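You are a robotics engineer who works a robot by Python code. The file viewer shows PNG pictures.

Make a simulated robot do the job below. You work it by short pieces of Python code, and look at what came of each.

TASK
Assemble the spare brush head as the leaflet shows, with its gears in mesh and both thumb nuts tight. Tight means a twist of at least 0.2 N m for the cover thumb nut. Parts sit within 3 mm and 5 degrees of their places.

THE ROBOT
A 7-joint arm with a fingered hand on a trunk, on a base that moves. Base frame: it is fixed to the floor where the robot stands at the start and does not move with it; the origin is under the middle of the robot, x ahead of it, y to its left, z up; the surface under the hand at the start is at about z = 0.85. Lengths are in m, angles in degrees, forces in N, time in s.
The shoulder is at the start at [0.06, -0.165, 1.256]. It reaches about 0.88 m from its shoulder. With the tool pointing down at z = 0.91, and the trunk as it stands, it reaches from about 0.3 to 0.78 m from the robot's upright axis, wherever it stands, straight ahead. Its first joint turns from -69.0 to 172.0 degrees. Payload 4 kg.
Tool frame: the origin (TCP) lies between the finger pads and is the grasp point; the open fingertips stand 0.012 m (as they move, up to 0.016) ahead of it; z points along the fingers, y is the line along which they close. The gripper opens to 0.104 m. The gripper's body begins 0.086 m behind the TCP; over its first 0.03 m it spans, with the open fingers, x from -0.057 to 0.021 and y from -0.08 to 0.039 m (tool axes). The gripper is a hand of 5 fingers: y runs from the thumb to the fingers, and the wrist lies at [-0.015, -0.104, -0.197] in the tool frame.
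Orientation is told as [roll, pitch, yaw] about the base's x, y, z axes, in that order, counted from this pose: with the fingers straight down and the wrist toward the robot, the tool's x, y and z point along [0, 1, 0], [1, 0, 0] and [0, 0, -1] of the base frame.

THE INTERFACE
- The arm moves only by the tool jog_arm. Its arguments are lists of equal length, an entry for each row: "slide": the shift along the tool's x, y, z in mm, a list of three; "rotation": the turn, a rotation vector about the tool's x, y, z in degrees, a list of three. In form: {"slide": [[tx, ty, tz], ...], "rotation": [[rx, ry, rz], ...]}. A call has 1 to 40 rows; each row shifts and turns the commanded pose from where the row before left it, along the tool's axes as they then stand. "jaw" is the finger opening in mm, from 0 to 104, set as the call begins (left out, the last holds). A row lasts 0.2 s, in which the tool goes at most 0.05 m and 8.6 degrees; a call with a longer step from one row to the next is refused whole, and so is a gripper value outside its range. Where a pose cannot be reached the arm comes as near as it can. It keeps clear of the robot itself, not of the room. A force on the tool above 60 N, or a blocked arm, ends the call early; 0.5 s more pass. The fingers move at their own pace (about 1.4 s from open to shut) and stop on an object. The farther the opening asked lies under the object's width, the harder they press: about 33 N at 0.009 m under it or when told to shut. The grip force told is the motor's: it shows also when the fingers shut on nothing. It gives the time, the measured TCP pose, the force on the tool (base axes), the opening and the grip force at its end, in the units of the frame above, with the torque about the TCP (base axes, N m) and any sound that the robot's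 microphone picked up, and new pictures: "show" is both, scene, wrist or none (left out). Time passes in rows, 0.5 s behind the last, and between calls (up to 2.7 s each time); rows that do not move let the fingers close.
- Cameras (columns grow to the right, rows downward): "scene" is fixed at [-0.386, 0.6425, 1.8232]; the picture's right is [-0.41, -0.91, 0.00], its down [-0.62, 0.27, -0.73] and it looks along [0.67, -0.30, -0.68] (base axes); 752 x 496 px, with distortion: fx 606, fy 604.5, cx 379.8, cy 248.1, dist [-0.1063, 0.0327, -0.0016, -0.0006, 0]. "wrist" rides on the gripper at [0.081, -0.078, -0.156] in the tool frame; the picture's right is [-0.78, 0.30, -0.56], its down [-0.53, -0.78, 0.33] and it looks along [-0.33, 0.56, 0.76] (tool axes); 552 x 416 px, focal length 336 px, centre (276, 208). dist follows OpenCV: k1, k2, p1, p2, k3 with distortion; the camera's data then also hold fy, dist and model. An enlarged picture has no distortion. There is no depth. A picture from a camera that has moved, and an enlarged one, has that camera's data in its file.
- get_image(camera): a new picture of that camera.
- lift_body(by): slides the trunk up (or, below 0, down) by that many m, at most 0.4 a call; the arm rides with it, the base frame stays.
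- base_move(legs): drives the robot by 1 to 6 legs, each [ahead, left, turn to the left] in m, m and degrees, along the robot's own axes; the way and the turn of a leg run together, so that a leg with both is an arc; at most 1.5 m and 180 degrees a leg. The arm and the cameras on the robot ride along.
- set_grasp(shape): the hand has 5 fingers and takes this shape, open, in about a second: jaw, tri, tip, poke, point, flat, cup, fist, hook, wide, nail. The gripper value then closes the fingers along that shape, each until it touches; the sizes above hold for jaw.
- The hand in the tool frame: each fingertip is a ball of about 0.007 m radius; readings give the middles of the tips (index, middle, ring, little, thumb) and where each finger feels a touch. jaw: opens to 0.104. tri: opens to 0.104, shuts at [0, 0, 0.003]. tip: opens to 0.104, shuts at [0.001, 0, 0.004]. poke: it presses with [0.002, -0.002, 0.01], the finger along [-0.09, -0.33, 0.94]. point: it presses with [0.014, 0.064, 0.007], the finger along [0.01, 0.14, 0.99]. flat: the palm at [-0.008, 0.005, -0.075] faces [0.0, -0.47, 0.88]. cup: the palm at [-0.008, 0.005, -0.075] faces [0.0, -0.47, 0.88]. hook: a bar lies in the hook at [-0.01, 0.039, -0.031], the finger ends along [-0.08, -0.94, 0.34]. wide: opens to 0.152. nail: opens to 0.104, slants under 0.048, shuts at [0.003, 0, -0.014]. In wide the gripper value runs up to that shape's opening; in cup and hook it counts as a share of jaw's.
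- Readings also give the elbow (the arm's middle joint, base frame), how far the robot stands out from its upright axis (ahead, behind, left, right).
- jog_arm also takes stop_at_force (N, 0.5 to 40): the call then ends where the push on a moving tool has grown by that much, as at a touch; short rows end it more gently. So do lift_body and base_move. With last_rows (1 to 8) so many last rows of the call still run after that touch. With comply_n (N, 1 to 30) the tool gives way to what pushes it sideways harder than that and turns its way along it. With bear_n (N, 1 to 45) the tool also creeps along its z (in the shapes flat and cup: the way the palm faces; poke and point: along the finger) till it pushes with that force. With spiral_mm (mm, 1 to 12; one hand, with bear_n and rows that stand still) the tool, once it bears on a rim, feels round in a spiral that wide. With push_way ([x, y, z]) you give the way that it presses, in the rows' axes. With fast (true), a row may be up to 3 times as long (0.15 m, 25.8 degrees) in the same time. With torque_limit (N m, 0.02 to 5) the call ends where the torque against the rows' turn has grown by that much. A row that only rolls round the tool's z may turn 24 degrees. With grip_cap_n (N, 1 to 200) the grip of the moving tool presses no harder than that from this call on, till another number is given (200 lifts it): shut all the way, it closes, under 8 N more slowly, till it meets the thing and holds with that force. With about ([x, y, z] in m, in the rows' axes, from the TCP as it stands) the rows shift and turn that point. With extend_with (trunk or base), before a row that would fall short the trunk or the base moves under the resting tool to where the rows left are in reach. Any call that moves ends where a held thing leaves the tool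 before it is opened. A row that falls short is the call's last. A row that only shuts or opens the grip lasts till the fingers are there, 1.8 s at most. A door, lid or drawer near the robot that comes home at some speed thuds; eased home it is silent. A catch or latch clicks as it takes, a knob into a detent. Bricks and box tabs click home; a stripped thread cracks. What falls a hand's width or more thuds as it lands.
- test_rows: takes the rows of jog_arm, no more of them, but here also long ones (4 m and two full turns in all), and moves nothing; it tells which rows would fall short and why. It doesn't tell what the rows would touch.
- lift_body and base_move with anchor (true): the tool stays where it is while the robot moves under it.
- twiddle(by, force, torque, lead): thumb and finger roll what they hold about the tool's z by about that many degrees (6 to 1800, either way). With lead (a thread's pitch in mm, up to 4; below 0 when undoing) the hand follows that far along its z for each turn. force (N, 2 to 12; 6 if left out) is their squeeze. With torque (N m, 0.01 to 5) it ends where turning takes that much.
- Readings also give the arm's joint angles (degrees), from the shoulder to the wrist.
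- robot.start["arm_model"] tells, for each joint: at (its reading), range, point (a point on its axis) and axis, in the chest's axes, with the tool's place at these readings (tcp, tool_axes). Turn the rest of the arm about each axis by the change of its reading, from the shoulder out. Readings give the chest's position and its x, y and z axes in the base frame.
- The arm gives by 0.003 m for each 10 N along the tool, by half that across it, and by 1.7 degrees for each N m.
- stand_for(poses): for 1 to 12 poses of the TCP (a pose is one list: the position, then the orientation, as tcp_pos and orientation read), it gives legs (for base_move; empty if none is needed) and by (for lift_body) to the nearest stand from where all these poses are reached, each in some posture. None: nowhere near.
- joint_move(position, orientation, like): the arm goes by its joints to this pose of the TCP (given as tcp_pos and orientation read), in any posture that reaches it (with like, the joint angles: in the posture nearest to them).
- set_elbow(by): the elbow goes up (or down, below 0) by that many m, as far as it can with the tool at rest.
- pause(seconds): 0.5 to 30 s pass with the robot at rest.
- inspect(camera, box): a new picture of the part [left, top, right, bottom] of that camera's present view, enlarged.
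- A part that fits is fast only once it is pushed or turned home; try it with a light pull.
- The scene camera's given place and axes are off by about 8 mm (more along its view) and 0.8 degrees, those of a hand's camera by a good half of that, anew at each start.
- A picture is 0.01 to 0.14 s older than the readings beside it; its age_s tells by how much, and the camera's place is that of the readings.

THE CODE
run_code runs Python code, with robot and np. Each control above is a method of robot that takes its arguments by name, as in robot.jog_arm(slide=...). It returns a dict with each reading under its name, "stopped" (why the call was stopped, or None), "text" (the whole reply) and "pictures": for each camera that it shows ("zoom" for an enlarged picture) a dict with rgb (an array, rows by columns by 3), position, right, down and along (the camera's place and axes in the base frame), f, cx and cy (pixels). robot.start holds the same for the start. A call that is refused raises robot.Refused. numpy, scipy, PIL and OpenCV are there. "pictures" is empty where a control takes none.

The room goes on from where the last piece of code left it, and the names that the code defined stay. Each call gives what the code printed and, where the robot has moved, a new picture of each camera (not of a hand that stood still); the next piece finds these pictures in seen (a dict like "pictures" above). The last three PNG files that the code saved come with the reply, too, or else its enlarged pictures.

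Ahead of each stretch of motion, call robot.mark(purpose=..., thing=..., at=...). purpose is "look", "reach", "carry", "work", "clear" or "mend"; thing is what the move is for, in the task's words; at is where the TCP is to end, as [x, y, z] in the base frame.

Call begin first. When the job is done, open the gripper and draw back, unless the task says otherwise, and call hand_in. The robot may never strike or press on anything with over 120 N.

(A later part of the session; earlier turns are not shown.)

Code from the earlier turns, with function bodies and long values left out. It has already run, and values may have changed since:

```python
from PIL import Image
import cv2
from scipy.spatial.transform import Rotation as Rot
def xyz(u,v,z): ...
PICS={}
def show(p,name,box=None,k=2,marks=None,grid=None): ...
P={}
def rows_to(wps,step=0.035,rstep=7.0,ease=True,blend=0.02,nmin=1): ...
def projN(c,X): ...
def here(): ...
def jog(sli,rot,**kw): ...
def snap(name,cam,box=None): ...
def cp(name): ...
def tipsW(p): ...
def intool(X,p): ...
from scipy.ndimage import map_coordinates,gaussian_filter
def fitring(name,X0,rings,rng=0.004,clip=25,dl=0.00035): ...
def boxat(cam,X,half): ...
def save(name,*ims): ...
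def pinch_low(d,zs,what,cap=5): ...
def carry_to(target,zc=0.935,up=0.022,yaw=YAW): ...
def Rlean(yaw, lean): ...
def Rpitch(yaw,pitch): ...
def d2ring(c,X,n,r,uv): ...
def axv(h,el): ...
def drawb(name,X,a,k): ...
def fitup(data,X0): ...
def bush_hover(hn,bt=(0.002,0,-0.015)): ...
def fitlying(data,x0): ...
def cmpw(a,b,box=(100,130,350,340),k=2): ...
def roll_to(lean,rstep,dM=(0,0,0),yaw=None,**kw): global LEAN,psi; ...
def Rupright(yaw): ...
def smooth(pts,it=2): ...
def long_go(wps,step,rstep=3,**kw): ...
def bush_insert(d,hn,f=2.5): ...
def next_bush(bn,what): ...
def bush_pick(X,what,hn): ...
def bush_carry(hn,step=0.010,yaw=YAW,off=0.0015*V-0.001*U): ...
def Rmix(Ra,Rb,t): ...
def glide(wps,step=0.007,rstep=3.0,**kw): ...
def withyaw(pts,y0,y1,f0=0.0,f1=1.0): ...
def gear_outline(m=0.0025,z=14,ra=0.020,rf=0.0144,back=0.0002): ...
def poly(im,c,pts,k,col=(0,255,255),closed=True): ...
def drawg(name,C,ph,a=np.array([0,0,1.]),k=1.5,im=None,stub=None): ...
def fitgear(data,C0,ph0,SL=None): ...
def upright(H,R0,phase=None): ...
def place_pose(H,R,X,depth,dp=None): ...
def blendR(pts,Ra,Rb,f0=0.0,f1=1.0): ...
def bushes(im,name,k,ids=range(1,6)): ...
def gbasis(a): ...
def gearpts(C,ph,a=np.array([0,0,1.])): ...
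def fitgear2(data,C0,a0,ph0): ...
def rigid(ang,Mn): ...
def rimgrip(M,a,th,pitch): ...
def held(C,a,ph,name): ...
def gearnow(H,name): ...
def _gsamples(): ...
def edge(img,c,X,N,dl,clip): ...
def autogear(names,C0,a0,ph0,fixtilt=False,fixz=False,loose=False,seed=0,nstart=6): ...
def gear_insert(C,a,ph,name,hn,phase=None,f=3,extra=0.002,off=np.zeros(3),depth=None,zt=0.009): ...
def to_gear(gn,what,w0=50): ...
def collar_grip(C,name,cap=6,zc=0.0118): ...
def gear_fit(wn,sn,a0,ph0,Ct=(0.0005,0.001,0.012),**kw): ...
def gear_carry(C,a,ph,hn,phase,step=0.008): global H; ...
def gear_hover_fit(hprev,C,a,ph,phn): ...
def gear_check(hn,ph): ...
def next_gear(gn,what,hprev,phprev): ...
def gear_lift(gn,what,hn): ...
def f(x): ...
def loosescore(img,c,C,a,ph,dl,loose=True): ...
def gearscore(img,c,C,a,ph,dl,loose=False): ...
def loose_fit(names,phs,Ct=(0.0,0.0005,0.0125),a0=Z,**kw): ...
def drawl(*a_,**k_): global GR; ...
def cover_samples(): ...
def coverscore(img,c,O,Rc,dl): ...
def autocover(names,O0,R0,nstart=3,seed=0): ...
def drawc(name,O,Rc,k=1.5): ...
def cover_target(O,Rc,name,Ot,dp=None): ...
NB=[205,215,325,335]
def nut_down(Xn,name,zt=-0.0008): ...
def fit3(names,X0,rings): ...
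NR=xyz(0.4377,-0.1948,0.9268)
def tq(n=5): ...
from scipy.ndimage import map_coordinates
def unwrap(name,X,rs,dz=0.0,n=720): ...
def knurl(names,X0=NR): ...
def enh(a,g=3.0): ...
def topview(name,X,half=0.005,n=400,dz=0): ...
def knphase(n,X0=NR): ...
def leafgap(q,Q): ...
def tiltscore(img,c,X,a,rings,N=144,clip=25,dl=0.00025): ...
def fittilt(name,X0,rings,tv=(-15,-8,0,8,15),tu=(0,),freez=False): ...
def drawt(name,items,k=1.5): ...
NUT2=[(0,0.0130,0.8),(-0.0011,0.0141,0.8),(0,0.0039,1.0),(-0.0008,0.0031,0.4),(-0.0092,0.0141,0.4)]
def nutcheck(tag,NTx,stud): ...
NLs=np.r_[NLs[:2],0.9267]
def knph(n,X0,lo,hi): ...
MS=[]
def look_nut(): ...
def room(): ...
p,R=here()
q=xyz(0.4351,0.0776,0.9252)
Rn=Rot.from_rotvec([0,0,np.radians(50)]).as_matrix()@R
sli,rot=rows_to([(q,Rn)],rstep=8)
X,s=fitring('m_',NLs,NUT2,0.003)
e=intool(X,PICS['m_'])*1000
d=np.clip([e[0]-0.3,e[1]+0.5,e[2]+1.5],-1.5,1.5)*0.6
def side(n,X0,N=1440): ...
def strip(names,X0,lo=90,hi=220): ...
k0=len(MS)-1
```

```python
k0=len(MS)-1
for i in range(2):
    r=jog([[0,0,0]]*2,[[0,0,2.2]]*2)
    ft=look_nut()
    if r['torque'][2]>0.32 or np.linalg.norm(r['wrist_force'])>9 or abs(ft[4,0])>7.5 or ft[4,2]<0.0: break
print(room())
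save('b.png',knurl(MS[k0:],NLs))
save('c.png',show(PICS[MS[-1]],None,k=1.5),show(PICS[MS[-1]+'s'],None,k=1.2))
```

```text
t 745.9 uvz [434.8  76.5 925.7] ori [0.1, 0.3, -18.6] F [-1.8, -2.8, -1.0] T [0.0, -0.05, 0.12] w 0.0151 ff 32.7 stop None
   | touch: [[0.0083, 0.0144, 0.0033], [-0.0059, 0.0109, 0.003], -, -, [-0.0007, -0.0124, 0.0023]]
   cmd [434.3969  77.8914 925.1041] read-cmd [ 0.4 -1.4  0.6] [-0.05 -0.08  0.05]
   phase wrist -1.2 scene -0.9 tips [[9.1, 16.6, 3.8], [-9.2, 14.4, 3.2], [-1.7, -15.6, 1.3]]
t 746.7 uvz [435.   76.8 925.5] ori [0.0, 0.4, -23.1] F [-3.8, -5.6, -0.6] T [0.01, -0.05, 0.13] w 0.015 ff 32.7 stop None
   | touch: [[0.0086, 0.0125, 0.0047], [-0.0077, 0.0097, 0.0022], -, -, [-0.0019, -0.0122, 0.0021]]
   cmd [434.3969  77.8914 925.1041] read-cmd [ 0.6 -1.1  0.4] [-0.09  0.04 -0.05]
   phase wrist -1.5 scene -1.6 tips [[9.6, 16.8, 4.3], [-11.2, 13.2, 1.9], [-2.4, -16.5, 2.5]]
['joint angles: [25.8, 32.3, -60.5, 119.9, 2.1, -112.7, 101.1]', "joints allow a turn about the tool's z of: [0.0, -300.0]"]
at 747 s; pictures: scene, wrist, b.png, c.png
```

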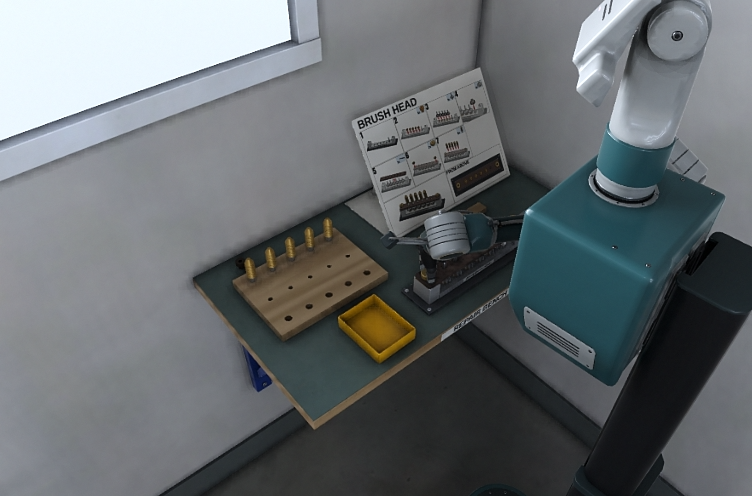

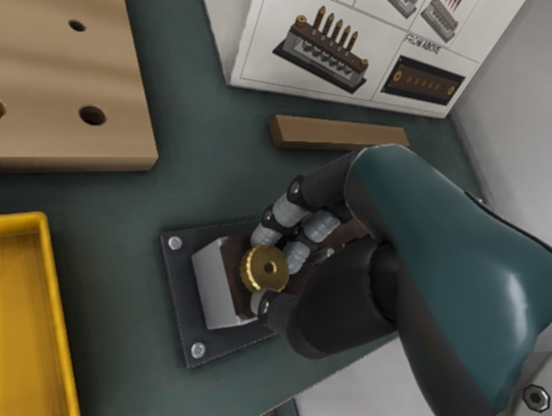

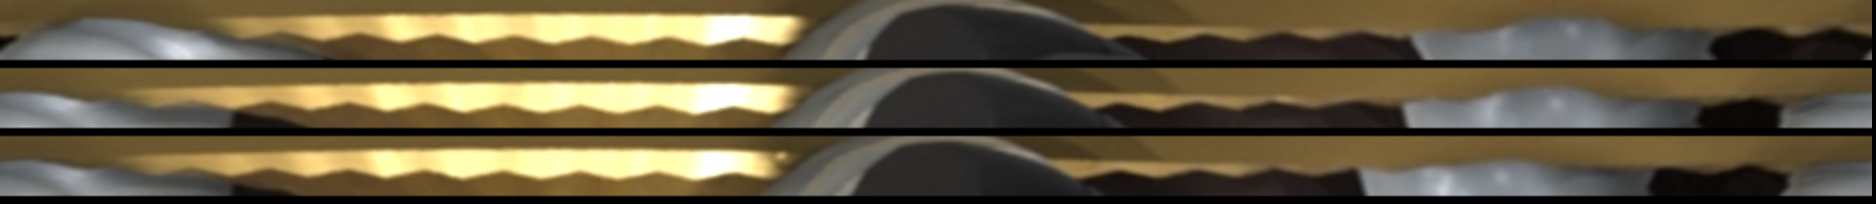

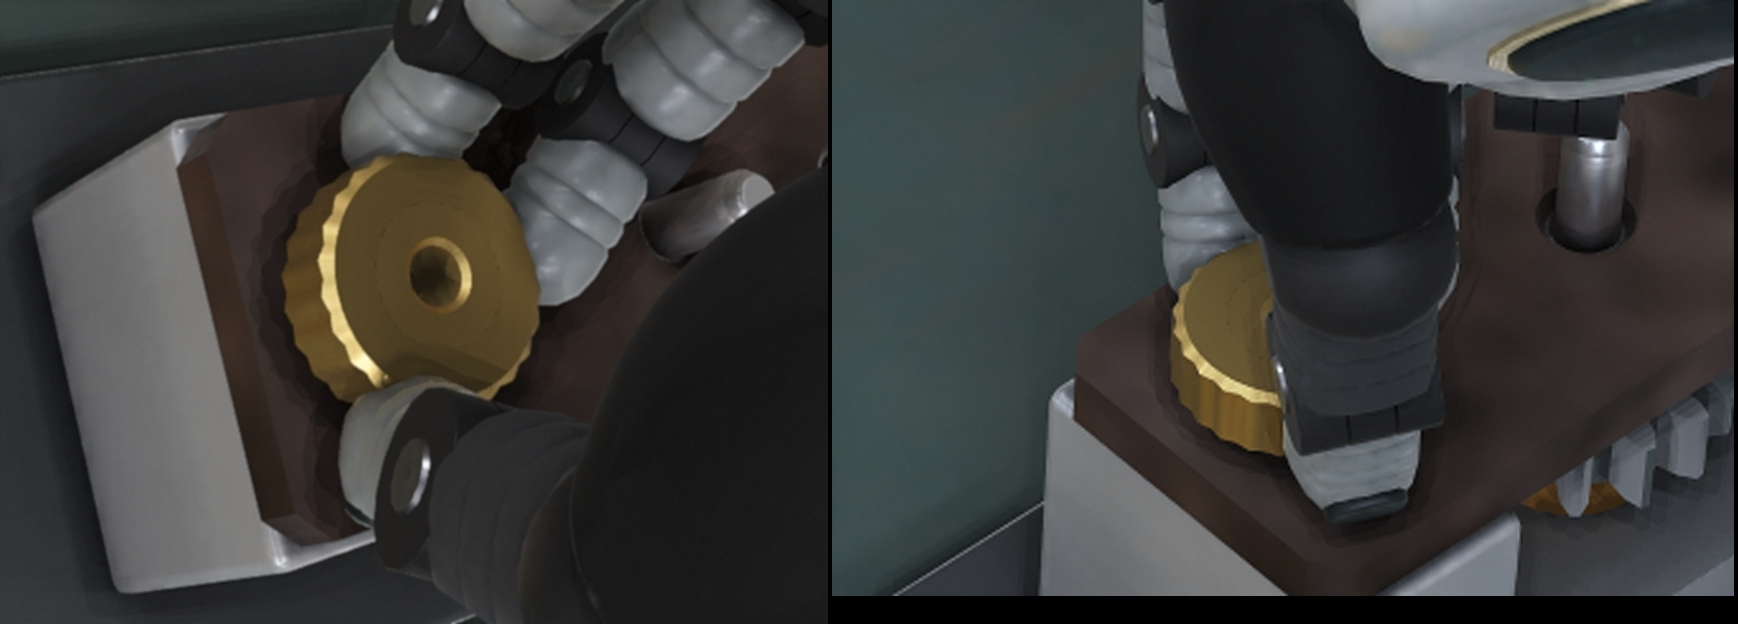

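```python
p,R=here()
Rn=Rot.from_rotvec([0,0,np.radians(43)]).as_matrix()@R
q=xyz(0.4346,0.0813,0.9248)
sli,rot=rows_to([(q,Rn)],rstep=8)
r=jog([[0,0,0]]*2+sli,[[0,0,0]]*2+rot,jaw=38)
snap('m_','wrist',NB);X,s=fitring('m_',NLs,NUT2,0.003);e=intool(X,PICS['m_'])*1000;print(e,s)
d=np.clip([e[0]+3.0,e[1]+0.5,e[2]+1.8],-2,2)*0.6
r=jog([list(d)]+[[0,0,0]]*3,[[0,0,0]]*4,jaw=0,grip_cap_n=25)
def cnow():
    X,s=fitring(MS[-1],NLs,NUT2,0.003);return (intool(X,PICS[MS[-1]])*1000).round(1)
k0=len(MS);look_nut();print('   c',cnow())
for i in range(6):
    r=jog([[0,0,0]]*2,[[0,0,2.5]]*2)
    ft=look_nut();print('   c',cnow())
    if r['torque'][2]>0.30 or np.linalg.norm(r['wrist_force'])>12 or abs(ft[4,0])>6 or ft[4,2]<0.0: break
save('b.png',knurl(MS[k0:],NLs))
save('c.png',show(PICS[MS[-1]],None,k=1.5),show(PICS[MS[-1]+'s'],None,k=1.2))
```

```text
t 750.6 uvz [439.3  81.4 924.9] ori [-0.3, 0.2, 19.8] F [0.3, 0.1, 0.3] T [-0.01, 0.03, 0.01] w 0.0387 ff 0.0 stop None
   cmd [434.6  81.3 924.8] read-cmd [4.7 0.1 0.1] [-0.31 -0.32 -0.14]
[-2.2657 -0.9747 -2.4768] 76.02359771728516
t 752.6 uvz [437.5  82.3 925.3] ori [-0.2, 0.2, 19.6] F [-1.6, 1.7, 0.6] T [0.02, 0.02, 0.02] w 0.0194 ff 17.3 stop None
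   | mean force: [-0.39, 0.65, 0.19]
   | touch: [[0.006, 0.0101, 0.0024], [-0.0069, 0.0134, 0.0038], -, -, [-0.0007, -0.0127, 0.002]]
   cmd [434.2935  81.7232 925.2088] read-cmd [3.2 0.5 0.1] [-0.21 -0.29 -0.35]
   phase wrist -0.1 scene 0.2 tips [[8.6, 13.7, 3.5], [-8.6, 16.7, 4.5], [0.5, -18.2, 3.0]]
   c [-3.6  0.4 -1.9]
t 753.5 uvz [438.5  83.7 924.7] ori [0.0, 0.3, 14.6] F [-1.5, 2.2, 0.2] T [0.04, -0.03, 0.01] w 0.0197 ff 21.5 stop None
   | touch: [[0.0066, 0.0092, 0.0031], [-0.0068, 0.0128, 0.0034], -, -, [-0.0015, -0.0133, 0.0021]]
   cmd [434.2935  81.7232 925.2088] read-cmd [ 4.2  2.  -0.5] [-0.03 -0.12 -0.35]
   phase wrist -0.3 scene 0.1 tips [[9.0, 12.8, 2.1], [-8.6, 16.7, 4.5], [-1.5, -18.0, 1.1]]
   c [-4.2  0.  -2.4]
t 754.4 uvz [438.1  85.1 925.8] ori [0.0, 0.2, 9.9] F [-0.8, 4.1, -0.9] T [0.01, 0.0, 0.1] w 0.0169 ff 24.9 stop None
   | touch: [[0.0055, 0.01, 0.0029], [-0.008, 0.0143, 0.0043], -, -, [-0.0026, -0.0136, 0.0023]]
   cmd [434.2935  81.7232 925.2088] read-cmd [3.8 3.4 0.6] [ 0.01 -0.21 -0.05]
   phase wrist -0.8 scene 0.1 tips [[8.4, 11.2, 2.8], [-8.4, 17.6, 3.8], [-1.7, -18.1, 1.7]]
   c [-5.2  0.4 -2. ]
t 755.1 uvz [436.8  85.5 924.9] ori [-0.1, 0.0, 5.3] F [-1.2, 7.2, 0.0] T [0.02, -0.03, 0.19] w 0.0169 ff 24.9 stop None
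   | touch: [[0.0048, 0.0088, 0.0031], [-0.0104, 0.0146, 0.004], -, -, [-0.0041, -0.0123, 0.0022]]
   cmd [434.2935  81.7232 925.2088] read-cmd [ 2.5  3.8 -0.3] [-0.05 -0.42  0.35]
   phase wrist -1.3 scene -1.1 tips [[8.4, 11.2, 2.8], [-10.3, 17.6, 4.2], [-3.5, -16.7, 1.6]]
   c [-6.   0.7 -1.8]
t 756.0 uvz [437.   85.6 925.2] ori [0.0, 0.2, 0.3] F [0.6, 5.9, -0.7] T [0.03, -0.04, 0.2] w 0.0171 ff 24.9 stop None
   | touch: [[0.005, 0.0094, 0.0029], [-0.01, 0.0143, 0.004], -, -, [-0.0026, -0.0124, 0.0015]]
   cmd [434.2935  81.7232 925.2088] read-cmd [ 2.7  3.9 -0. ] [ 0.05 -0.21  0.35]
   phase wrist -5.5 scene -5.5 tips [[8.4, 11.2, 2.8], [-10.3, 17.6, 4.2], [-1.9, -17.3, 2.2]]
   c [-6.3  1.1 -1.5]
t 756.7 uvz [440.1  84.  927.2] ori [0.2, 0.1, -4.5] F [0.4, 4.5, -0.4] T [0.02, -0.02, 0.2] w 0.0165 ff 25.3 stop None
   | touch: [[0.0043, 0.0085, 0.0025], [-0.0094, 0.0136, 0.0037], -, -, [-0.0023, -0.0117, 0.0015]]
   cmd [434.2935  81.7232 925.2088] read-cmd [5.8 2.3 2. ] [ 0.25 -0.32  0.55]
   phase wrist 7.0 scene -6.5 tips [[8.4, 11.2, 2.8], [-9.3, 18.5, 5.1], [-1.9, -17.3, 2.2]]
   c [-6.5  1.3 -1. ]
t 757.5 uvz [440.3  85.9 924.3] ori [0.1, -0.2, -9.9] F [5.5, 9.2, -0.5] T [0.04, -0.03, 0.11] w 0.0166 ff 25.4 stop None
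   | touch: [[0.0038, 0.0084, 0.0026], [-0.0075, 0.0137, 0.0039], -, -, [0.003, -0.0104, 0.0003]]
   cmd [434.2935  81.7232 925.2088] read-cmd [ 6.   4.2 -0.9] [ 0.11 -0.62  0.15]
   phase wrist 4.6 scene 1.0 tips [[7.6, 10.2, 2.6], [-7.8, 17.7, 4.2], [5.9, -13.4, 1.5]]
   c [-6.7  0.1 -2.8]
at 758 s; pictures: scene, wrist, b.png, c.png
```

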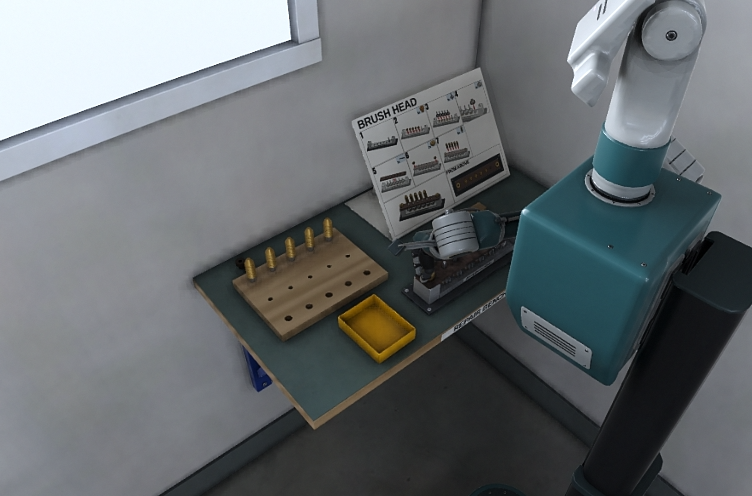

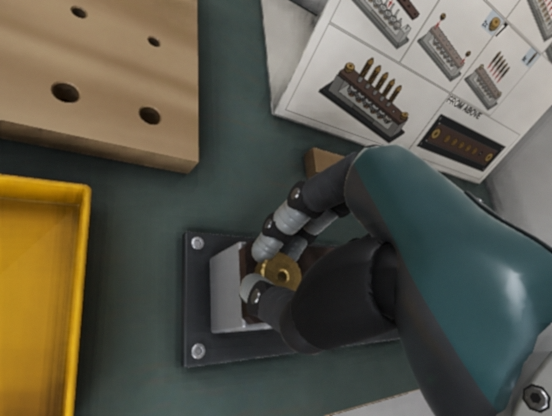

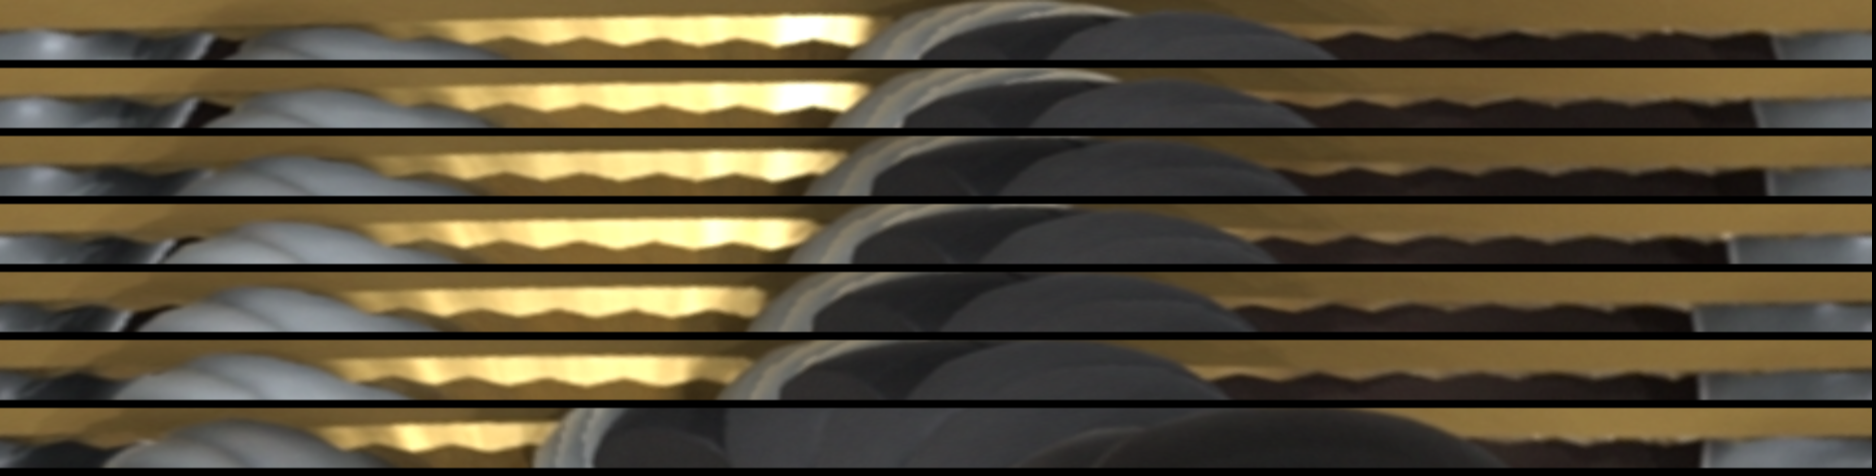

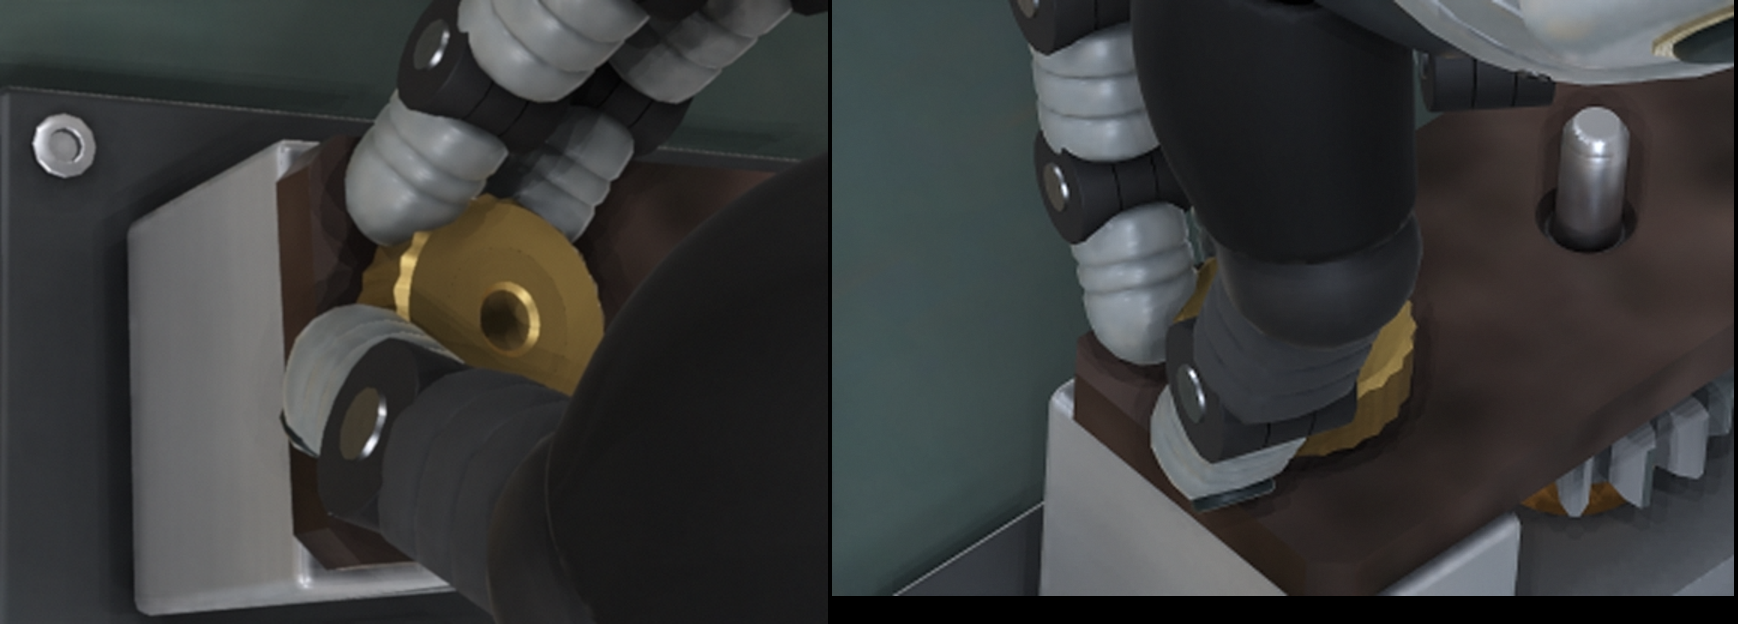

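```python
p,R=here()
Rn=Rot.from_rotvec([0,0,np.radians(30)]).as_matrix()@R
q=xyz(0.4344,0.0792,0.9249)
sli,rot=rows_to([(q,Rn)],rstep=8)
r=jog([[0,0,0]]*3+sli,[[0,0,0]]*3+rot,jaw=38)
k0=len(MS);look_nut();e=cnow();print(e)
d=np.clip([e[0]+1.0,e[1]+0.3,e[2]+2.2],-2,2)*0.4
r=jog([list(d)]+[[0,0,0]]*7,[[0,0,0]]*8,jaw=0,grip_cap_n=28)
look_nut();print('   c',cnow())
r=jog([[0,0,0]]*8,[[0,0,3.5]]*8,torque_limit=0.27)
look_nut();print('   c',cnow())
save('b.png',knurl(MS[k0-1:],NLs))
save('c.png',show(PICS[MS[-1]],None,k=1.5),show(PICS[MS[-1]+'s'],None,k=1.2))
```

```text
t 760.8 uvz [437.8  78.2 924.7] ori [-0.6, 0.3, 19.8] F [-0.5, -0.7, -0.4] T [0.03, 0.04, -0.04] w 0.0386 ff 0.1 stop None
   cmd [434.4  79.2 924.9] read-cmd [ 3.4 -1.  -0.2] [-0.42 -0.25 -0.14]
   phase wrist 5.9 scene 6.5 tips [[7.8, 26.2, 3.4], [-7.5, 26.1, 4.2], [-0.3, -26.8, 3.6]]
[-1.2  0.1 -2.8]
t 763.4 uvz [437.9  78.6 924.7] ori [-0.4, 0.2, 19.7] F [0.9, 0.8, -0.2] T [0.03, -0.03, 0.05] w 0.0187 ff 20.0 stop None
   | mean force: [0.55, 0.15, 0.28]
   | touch: [[0.006, 0.0113, 0.0044], [-0.0073, 0.0114, 0.003], -, -, [0.0003, -0.0123, 0.0033]]
   cmd [434.5659  79.1298 925.1391] read-cmd [ 3.4 -0.6 -0.4] [-0.2  -0.28 -0.24]
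   phase wrist 5.6 scene 6.2 tips [[8.0, 15.2, 3.7], [-8.8, 15.4, 3.0], [-0.3, -18.1, 3.0]]
   c [-1.4 -0.1 -2.8]
t 766.2 uvz [444.1  79.7 924.9] ori [-0.1, -0.3, -8.3] F [15.2, 7.9, -0.6] T [0.01, 0.02, -0.01] w 0.0097 ff 28.0 stop None
   | touch: [[0.0074, 0.0052, 0.0031], [-0.0048, 0.007, 0.0031], -, -, [0.0105, 0.0017, 0.0032]]
   cmd [434.5659  79.1298 925.1391] read-cmd [ 9.6  0.6 -0.2] [ 0.1  -0.61 -0.25]
   phase wrist -0.8 scene -3.7 tips [[8.4, 8.2, 2.7], [-6.2, 10.8, 3.5], [14.1, 4.4, -5.3]]
   c [-3.5 -6.2 -2.5]
at 766 s; pictures: scene, wrist, b.png, c.png
```

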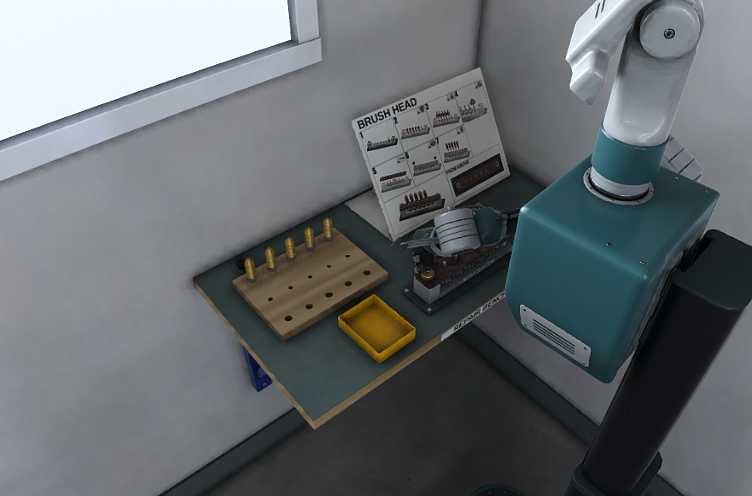

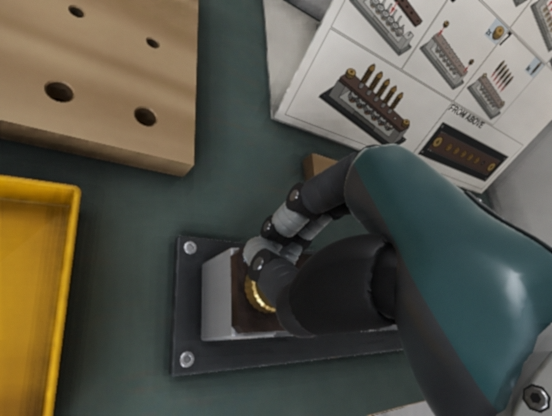

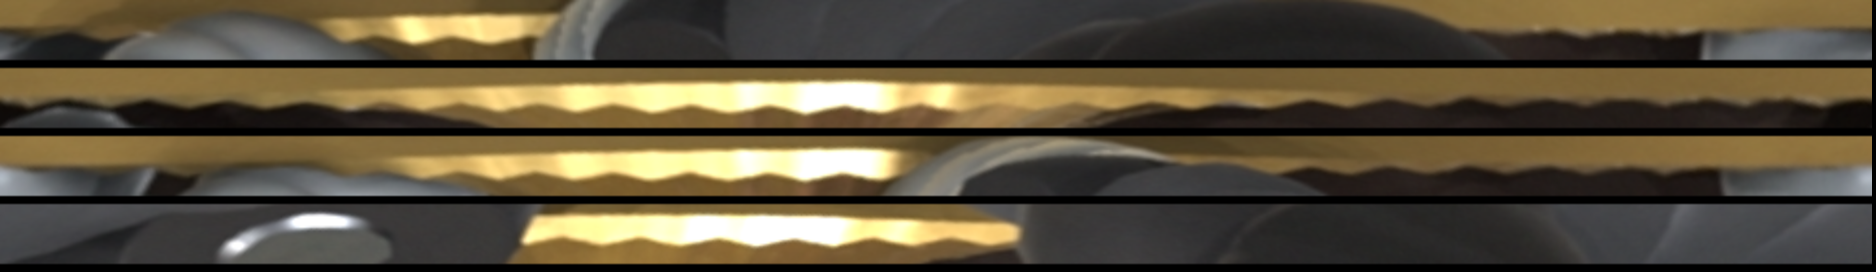

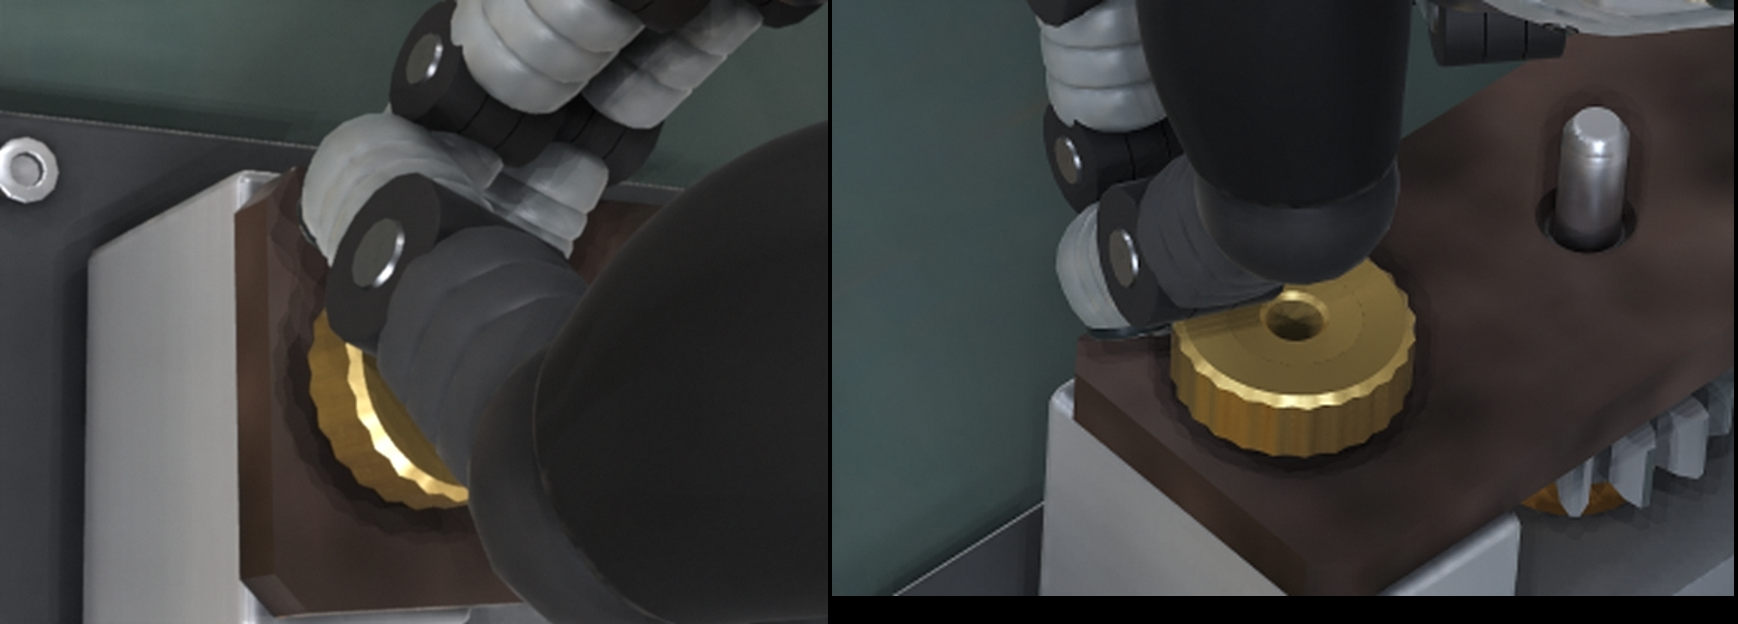

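```python
p,R=here()
Rn=Rot.from_rotvec([0,0,np.radians(25)]).as_matrix()@R
q=xyz(0.4346,0.0785,0.9254)
sli,rot=rows_to([(q,Rn)],rstep=8)
r=jog([[0,0,0]]*5+sli,[[0,0,0]]*5+rot,jaw=38)
k0=len(MS);look_nut();e=cnow();print(e)
r=jog([[0,0,0]]*8,[[0,0,0]]*8,jaw=0,grip_cap_n=25)
look_nut();print('   c',cnow())
sx=0
for i in range(5):
    r=jog([[sx,0,0]]*2,[[0,0,2.5]]*2)
    ft=look_nut();c_=cnow();print('   c',c_)
    sx=-1.0 if (ft[4,0]-c_[0])>3.5 else 0
    if r['torque'][2]>0.255 or np.linalg.norm(r['wrist_force'])>12 or abs(ft[4,0])>5 or ft[4,2]<0.0: break
save('b.png',knurl(MS[k0:],NLs))
save('c.png',show(PICS[MS[-1]],None,k=1.5),show(PICS[MS[-1]+'s'],None,k=1.2))
```

```text
t 770.5 uvz [437.2  78.7 924.6] ori [-0.5, -0.1, 16.9] F [-0.3, 0.9, 0.1] T [-0.01, 0.04, 0.01] w 0.0393 ff 0.0 stop None
   cmd [434.6  78.5 925.4] read-cmd [ 2.6  0.2 -0.8] [-0.09 -0.44 -0.05]
   phase wrist -3.6 scene -3.4 tips [[9.1, 25.7, 4.2], [-7.8, 25.8, 3.7], [0.2, -26.8, 2.9]]
[ 0.2 -0.  -2.2]
t 773.1 uvz [437.4  78.6 924.6] ori [-0.4, -0.2, 16.6] F [-0.6, -1.6, -0.3] T [0.01, 0.0, -0.02] w 0.0166 ff 24.9 stop None
   | mean force: [-0.34, -0.39, -0.06]
   | touch: [[0.0075, 0.0119, 0.0037], [-0.0067, 0.0119, 0.0041], -, -, [-0.0009, -0.0139, 0.0037]]
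   cmd [434.6  78.5 925.4] read-cmd [ 2.8  0.1 -0.8] [ 0.03 -0.51 -0.35]
   phase wrist -3.4 scene -3.4 tips [[9.1, 14.7, 4.2], [-8.8, 15.3, 4.3], [-0.3, -17.6, 2.9]]
   c [ 0.2 -0.2 -2.1]
t 774.3 uvz [437.3  79.  924.6] ori [-0.3, 0.0, 11.9] F [-1.9, 0.5, 0.5] T [-0.03, -0.01, 0.05] w 0.0163 ff 24.6 stop None
   | touch: [[0.0072, 0.011, 0.0041], [-0.0071, 0.0124, 0.0034], -, -, [-0.0017, -0.0148, 0.0036]]
   cmd [434.6  78.5 925.4] read-cmd [ 2.7  0.5 -0.8] [ 0.07 -0.26 -0.05]
   phase wrist -3.6 scene -3.6 tips [[9.1, 14.7, 4.2], [-8.8, 15.3, 4.3], [-0.8, -17.2, 2.7]]
   c [-0.  -0.3 -2.3]
t 775.1 uvz [437.9  79.1 925.2] ori [-0.6, 0.1, 7.0] F [-3.7, 1.7, 0.3] T [-0.01, -0.01, 0.13] w 0.0162 ff 25.3 stop None
   | touch: [[0.0066, 0.0108, 0.0038], [-0.0066, 0.0114, 0.0043], -, -, [-0.0022, -0.0143, 0.0025]]
   cmd [434.6  78.5 925.4] read-cmd [ 3.3  0.6 -0.2] [-0.25 -0.17  0.05]
   phase wrist -4.1 scene -3.6 tips [[8.8, 13.8, 4.6], [-8.8, 15.3, 4.3], [-1.4, -17.9, 2.6]]
   c [-0.6 -0.5 -2.2]
t 775.9 uvz [438.1  79.5 925.2] ori [-0.5, 0.2, 2.0] F [-2.8, 1.9, 0.3] T [0.02, 0.01, 0.19] w 0.0161 ff 24.9 stop None
   | touch: [[0.0069, 0.0109, 0.0038], [-0.0078, 0.0119, 0.0036], -, -, [-0.0029, -0.014, 0.0022]]
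   cmd [434.6  78.5 925.4] read-cmd [ 3.5  1.  -0.2] [-0.15 -0.01  0.05]
   phase wrist -4.6 scene -4.1 tips [[8.8, 13.8, 4.6], [-8.9, 16.0, 4.1], [-4.1, -17.8, 3.6]]
   c [-1.2 -0.4 -2.1]
t 776.6 uvz [438.1  79.5 925.2] ori [-0.4, -0.1, -2.7] F [-1.8, 1.0, -1.4] T [-0.01, 0.01, 0.25] w 0.0158 ff 24.7 stop None
   | touch: [[0.0069, 0.0109, 0.0034], [-0.008, 0.0112, 0.0035], -, -, [-0.0031, -0.0143, 0.0021]]
   cmd [434.6  78.5 925.4] read-cmd [ 3.5  1.  -0.2] [-0.04 -0.28  0.35]
   phase wrist -6.0 scene -5.2 tips [[8.8, 13.8, 4.6], [-8.9, 16.0, 4.1], [-4.1, -17.8, 3.6]]
   c [-0.8 -0.6 -2.5]
t 777.3 uvz [438.1  79.2 925.3] ori [-0.2, 0.0, -7.9] F [0.3, 2.0, -0.3] T [0.03, -0.04, 0.29] w 0.0159 ff 25.2 stop None
   | touch: [[0.0051, 0.0107, 0.0045], [-0.0078, 0.012, 0.0043], -, -, [-0.0012, -0.0137, 0.0035]]
   cmd [434.6  78.5 925.4] read-cmd [ 3.5  0.7 -0.1] [ 0.16 -0.17  0.15]
   phase wrist 2.6 scene 3.7 tips [[7.3, 14.0, 4.7], [-8.9, 16.0, 4.1], [-3.2, -18.0, 3.4]]
   c [-0.9 -0.3 -2. ]
at 777 s; pictures: scene, wrist, b.png, c.png
```

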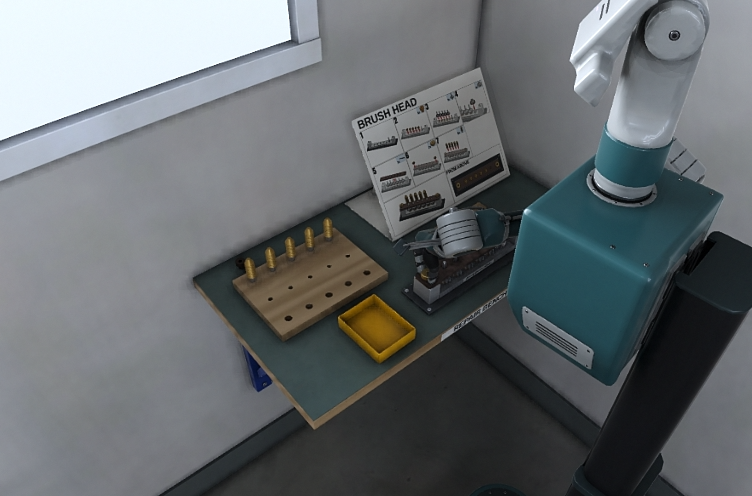

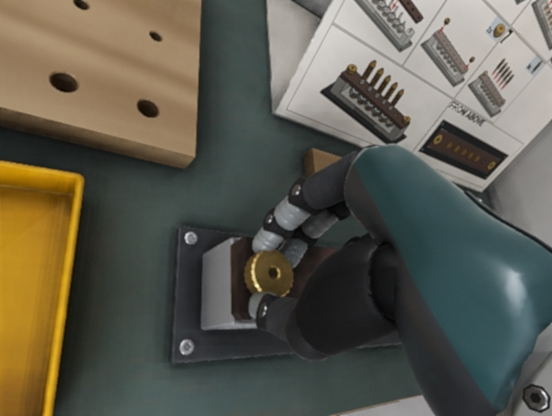

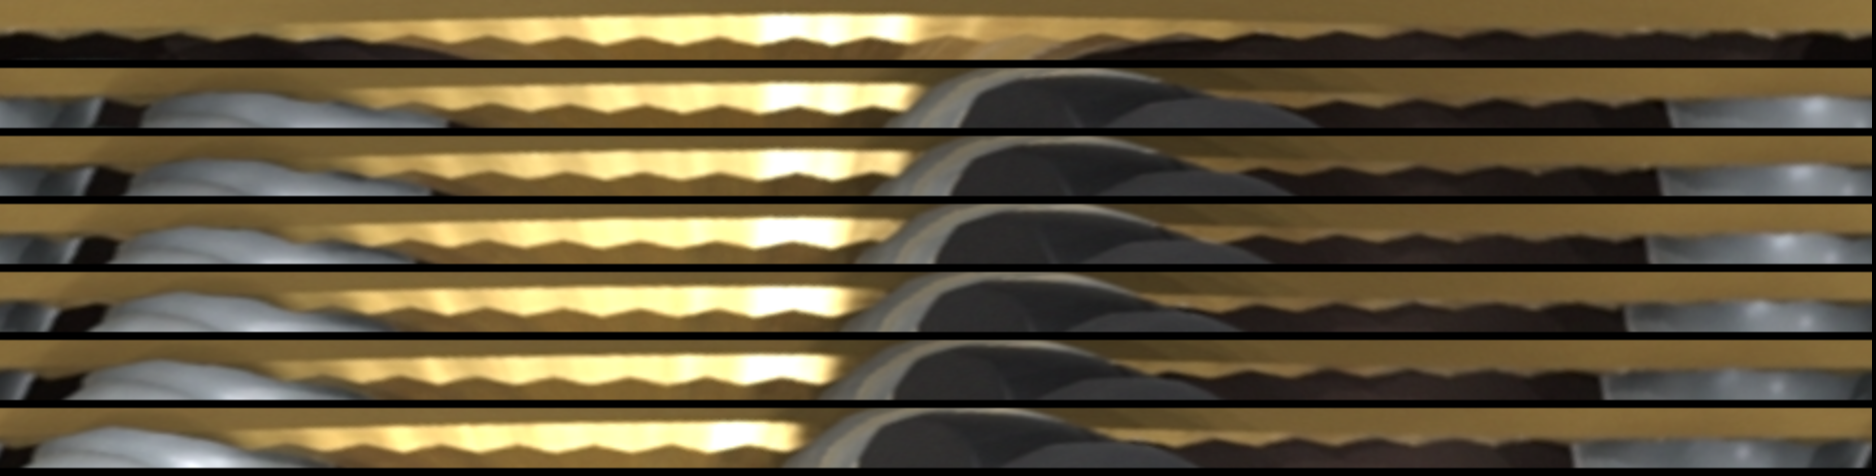

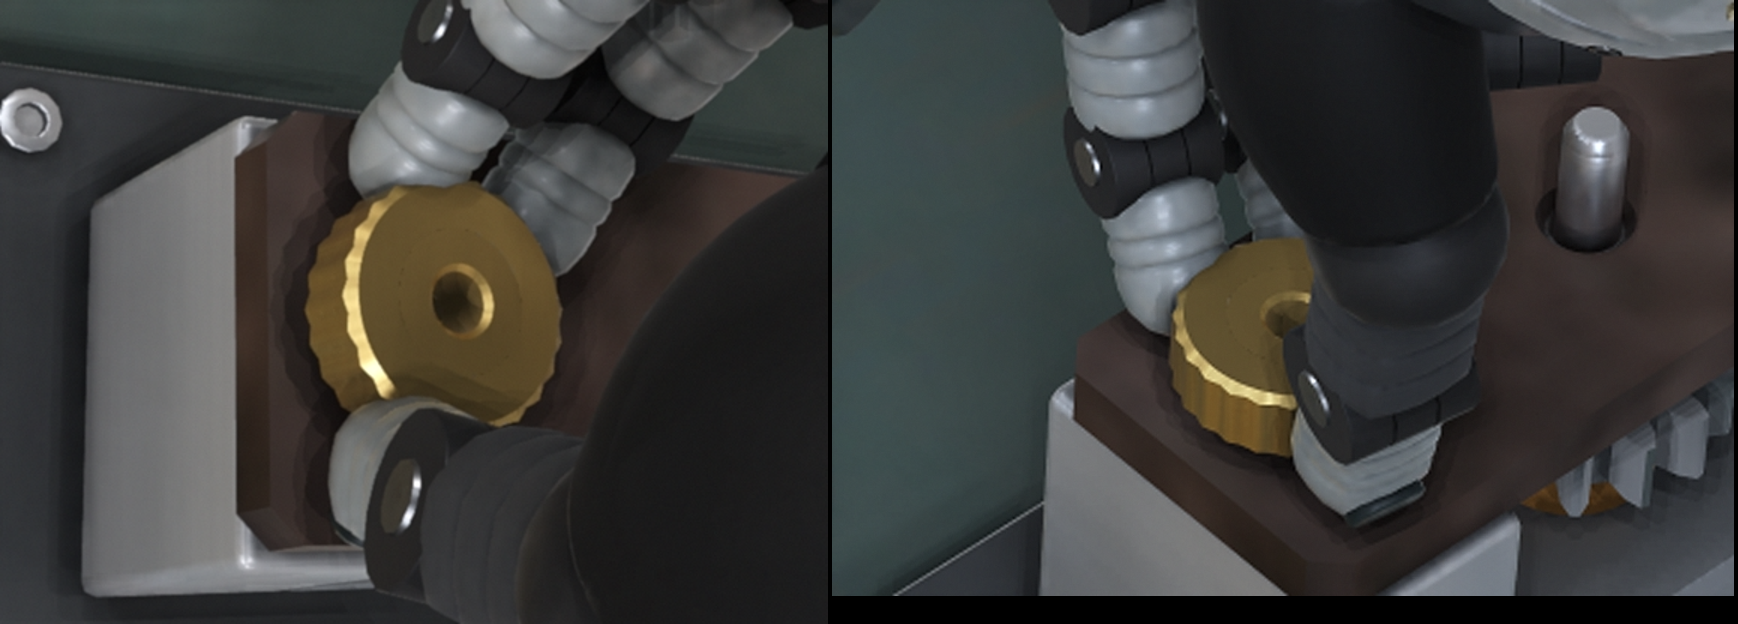

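```python
p,R=here()
robot.mark(purpose='clear',thing='left thumb nut',at=list(p+[0,0,0.025]))
up=list(R.T@np.array([0,0,6.0]))
r=jog([[0,0,0],[0,0,0],up,up,up,up],[[0,0,0]]*6,jaw=40)
look_nut()
snap('bb','scene',[235,205,345,290])
snap('bl','wrist',[300,40,440,146])
snap('bl2','scene',[392,182,452,228])
save('a.png',show(PICS['bb'],None,k=1.6))
save('b.png',show(PICS['bl'],None,k=1.6),show(PICS['bl2'],None,k=1.2))
snap('b5','scene',boxat('scene',P['br5']-[0,0,0.033],22))
save('c.png',show(PICS['b5'],None,k=1.5))
print([k for k in PICS if k.startswith('leaf') or k.startswith('lf')], len(PICS))
```

```text
t 780.6 uvz [440.1  80.8 949.1] ori [-0.3, 0.0, -8.2] F [-0.2, -0.9, -0.2] T [-0.01, 0.0, 0.02] w 0.0399 ff 0.0 stop None
   cmd [434.6  78.5 949.4] read-cmd [ 5.5  2.3 -0.3] [ 0.06 -0.16 -0.15]
   phase wrist 1.9 scene 3.2 tips [[8.1, 27.2, 4.8], [-8.7, 26.4, 3.9], [0.5, -28.6, 2.5]]
[] 232
at 781 s; pictures: scene, wrist, a.png, b.png, c.png
```

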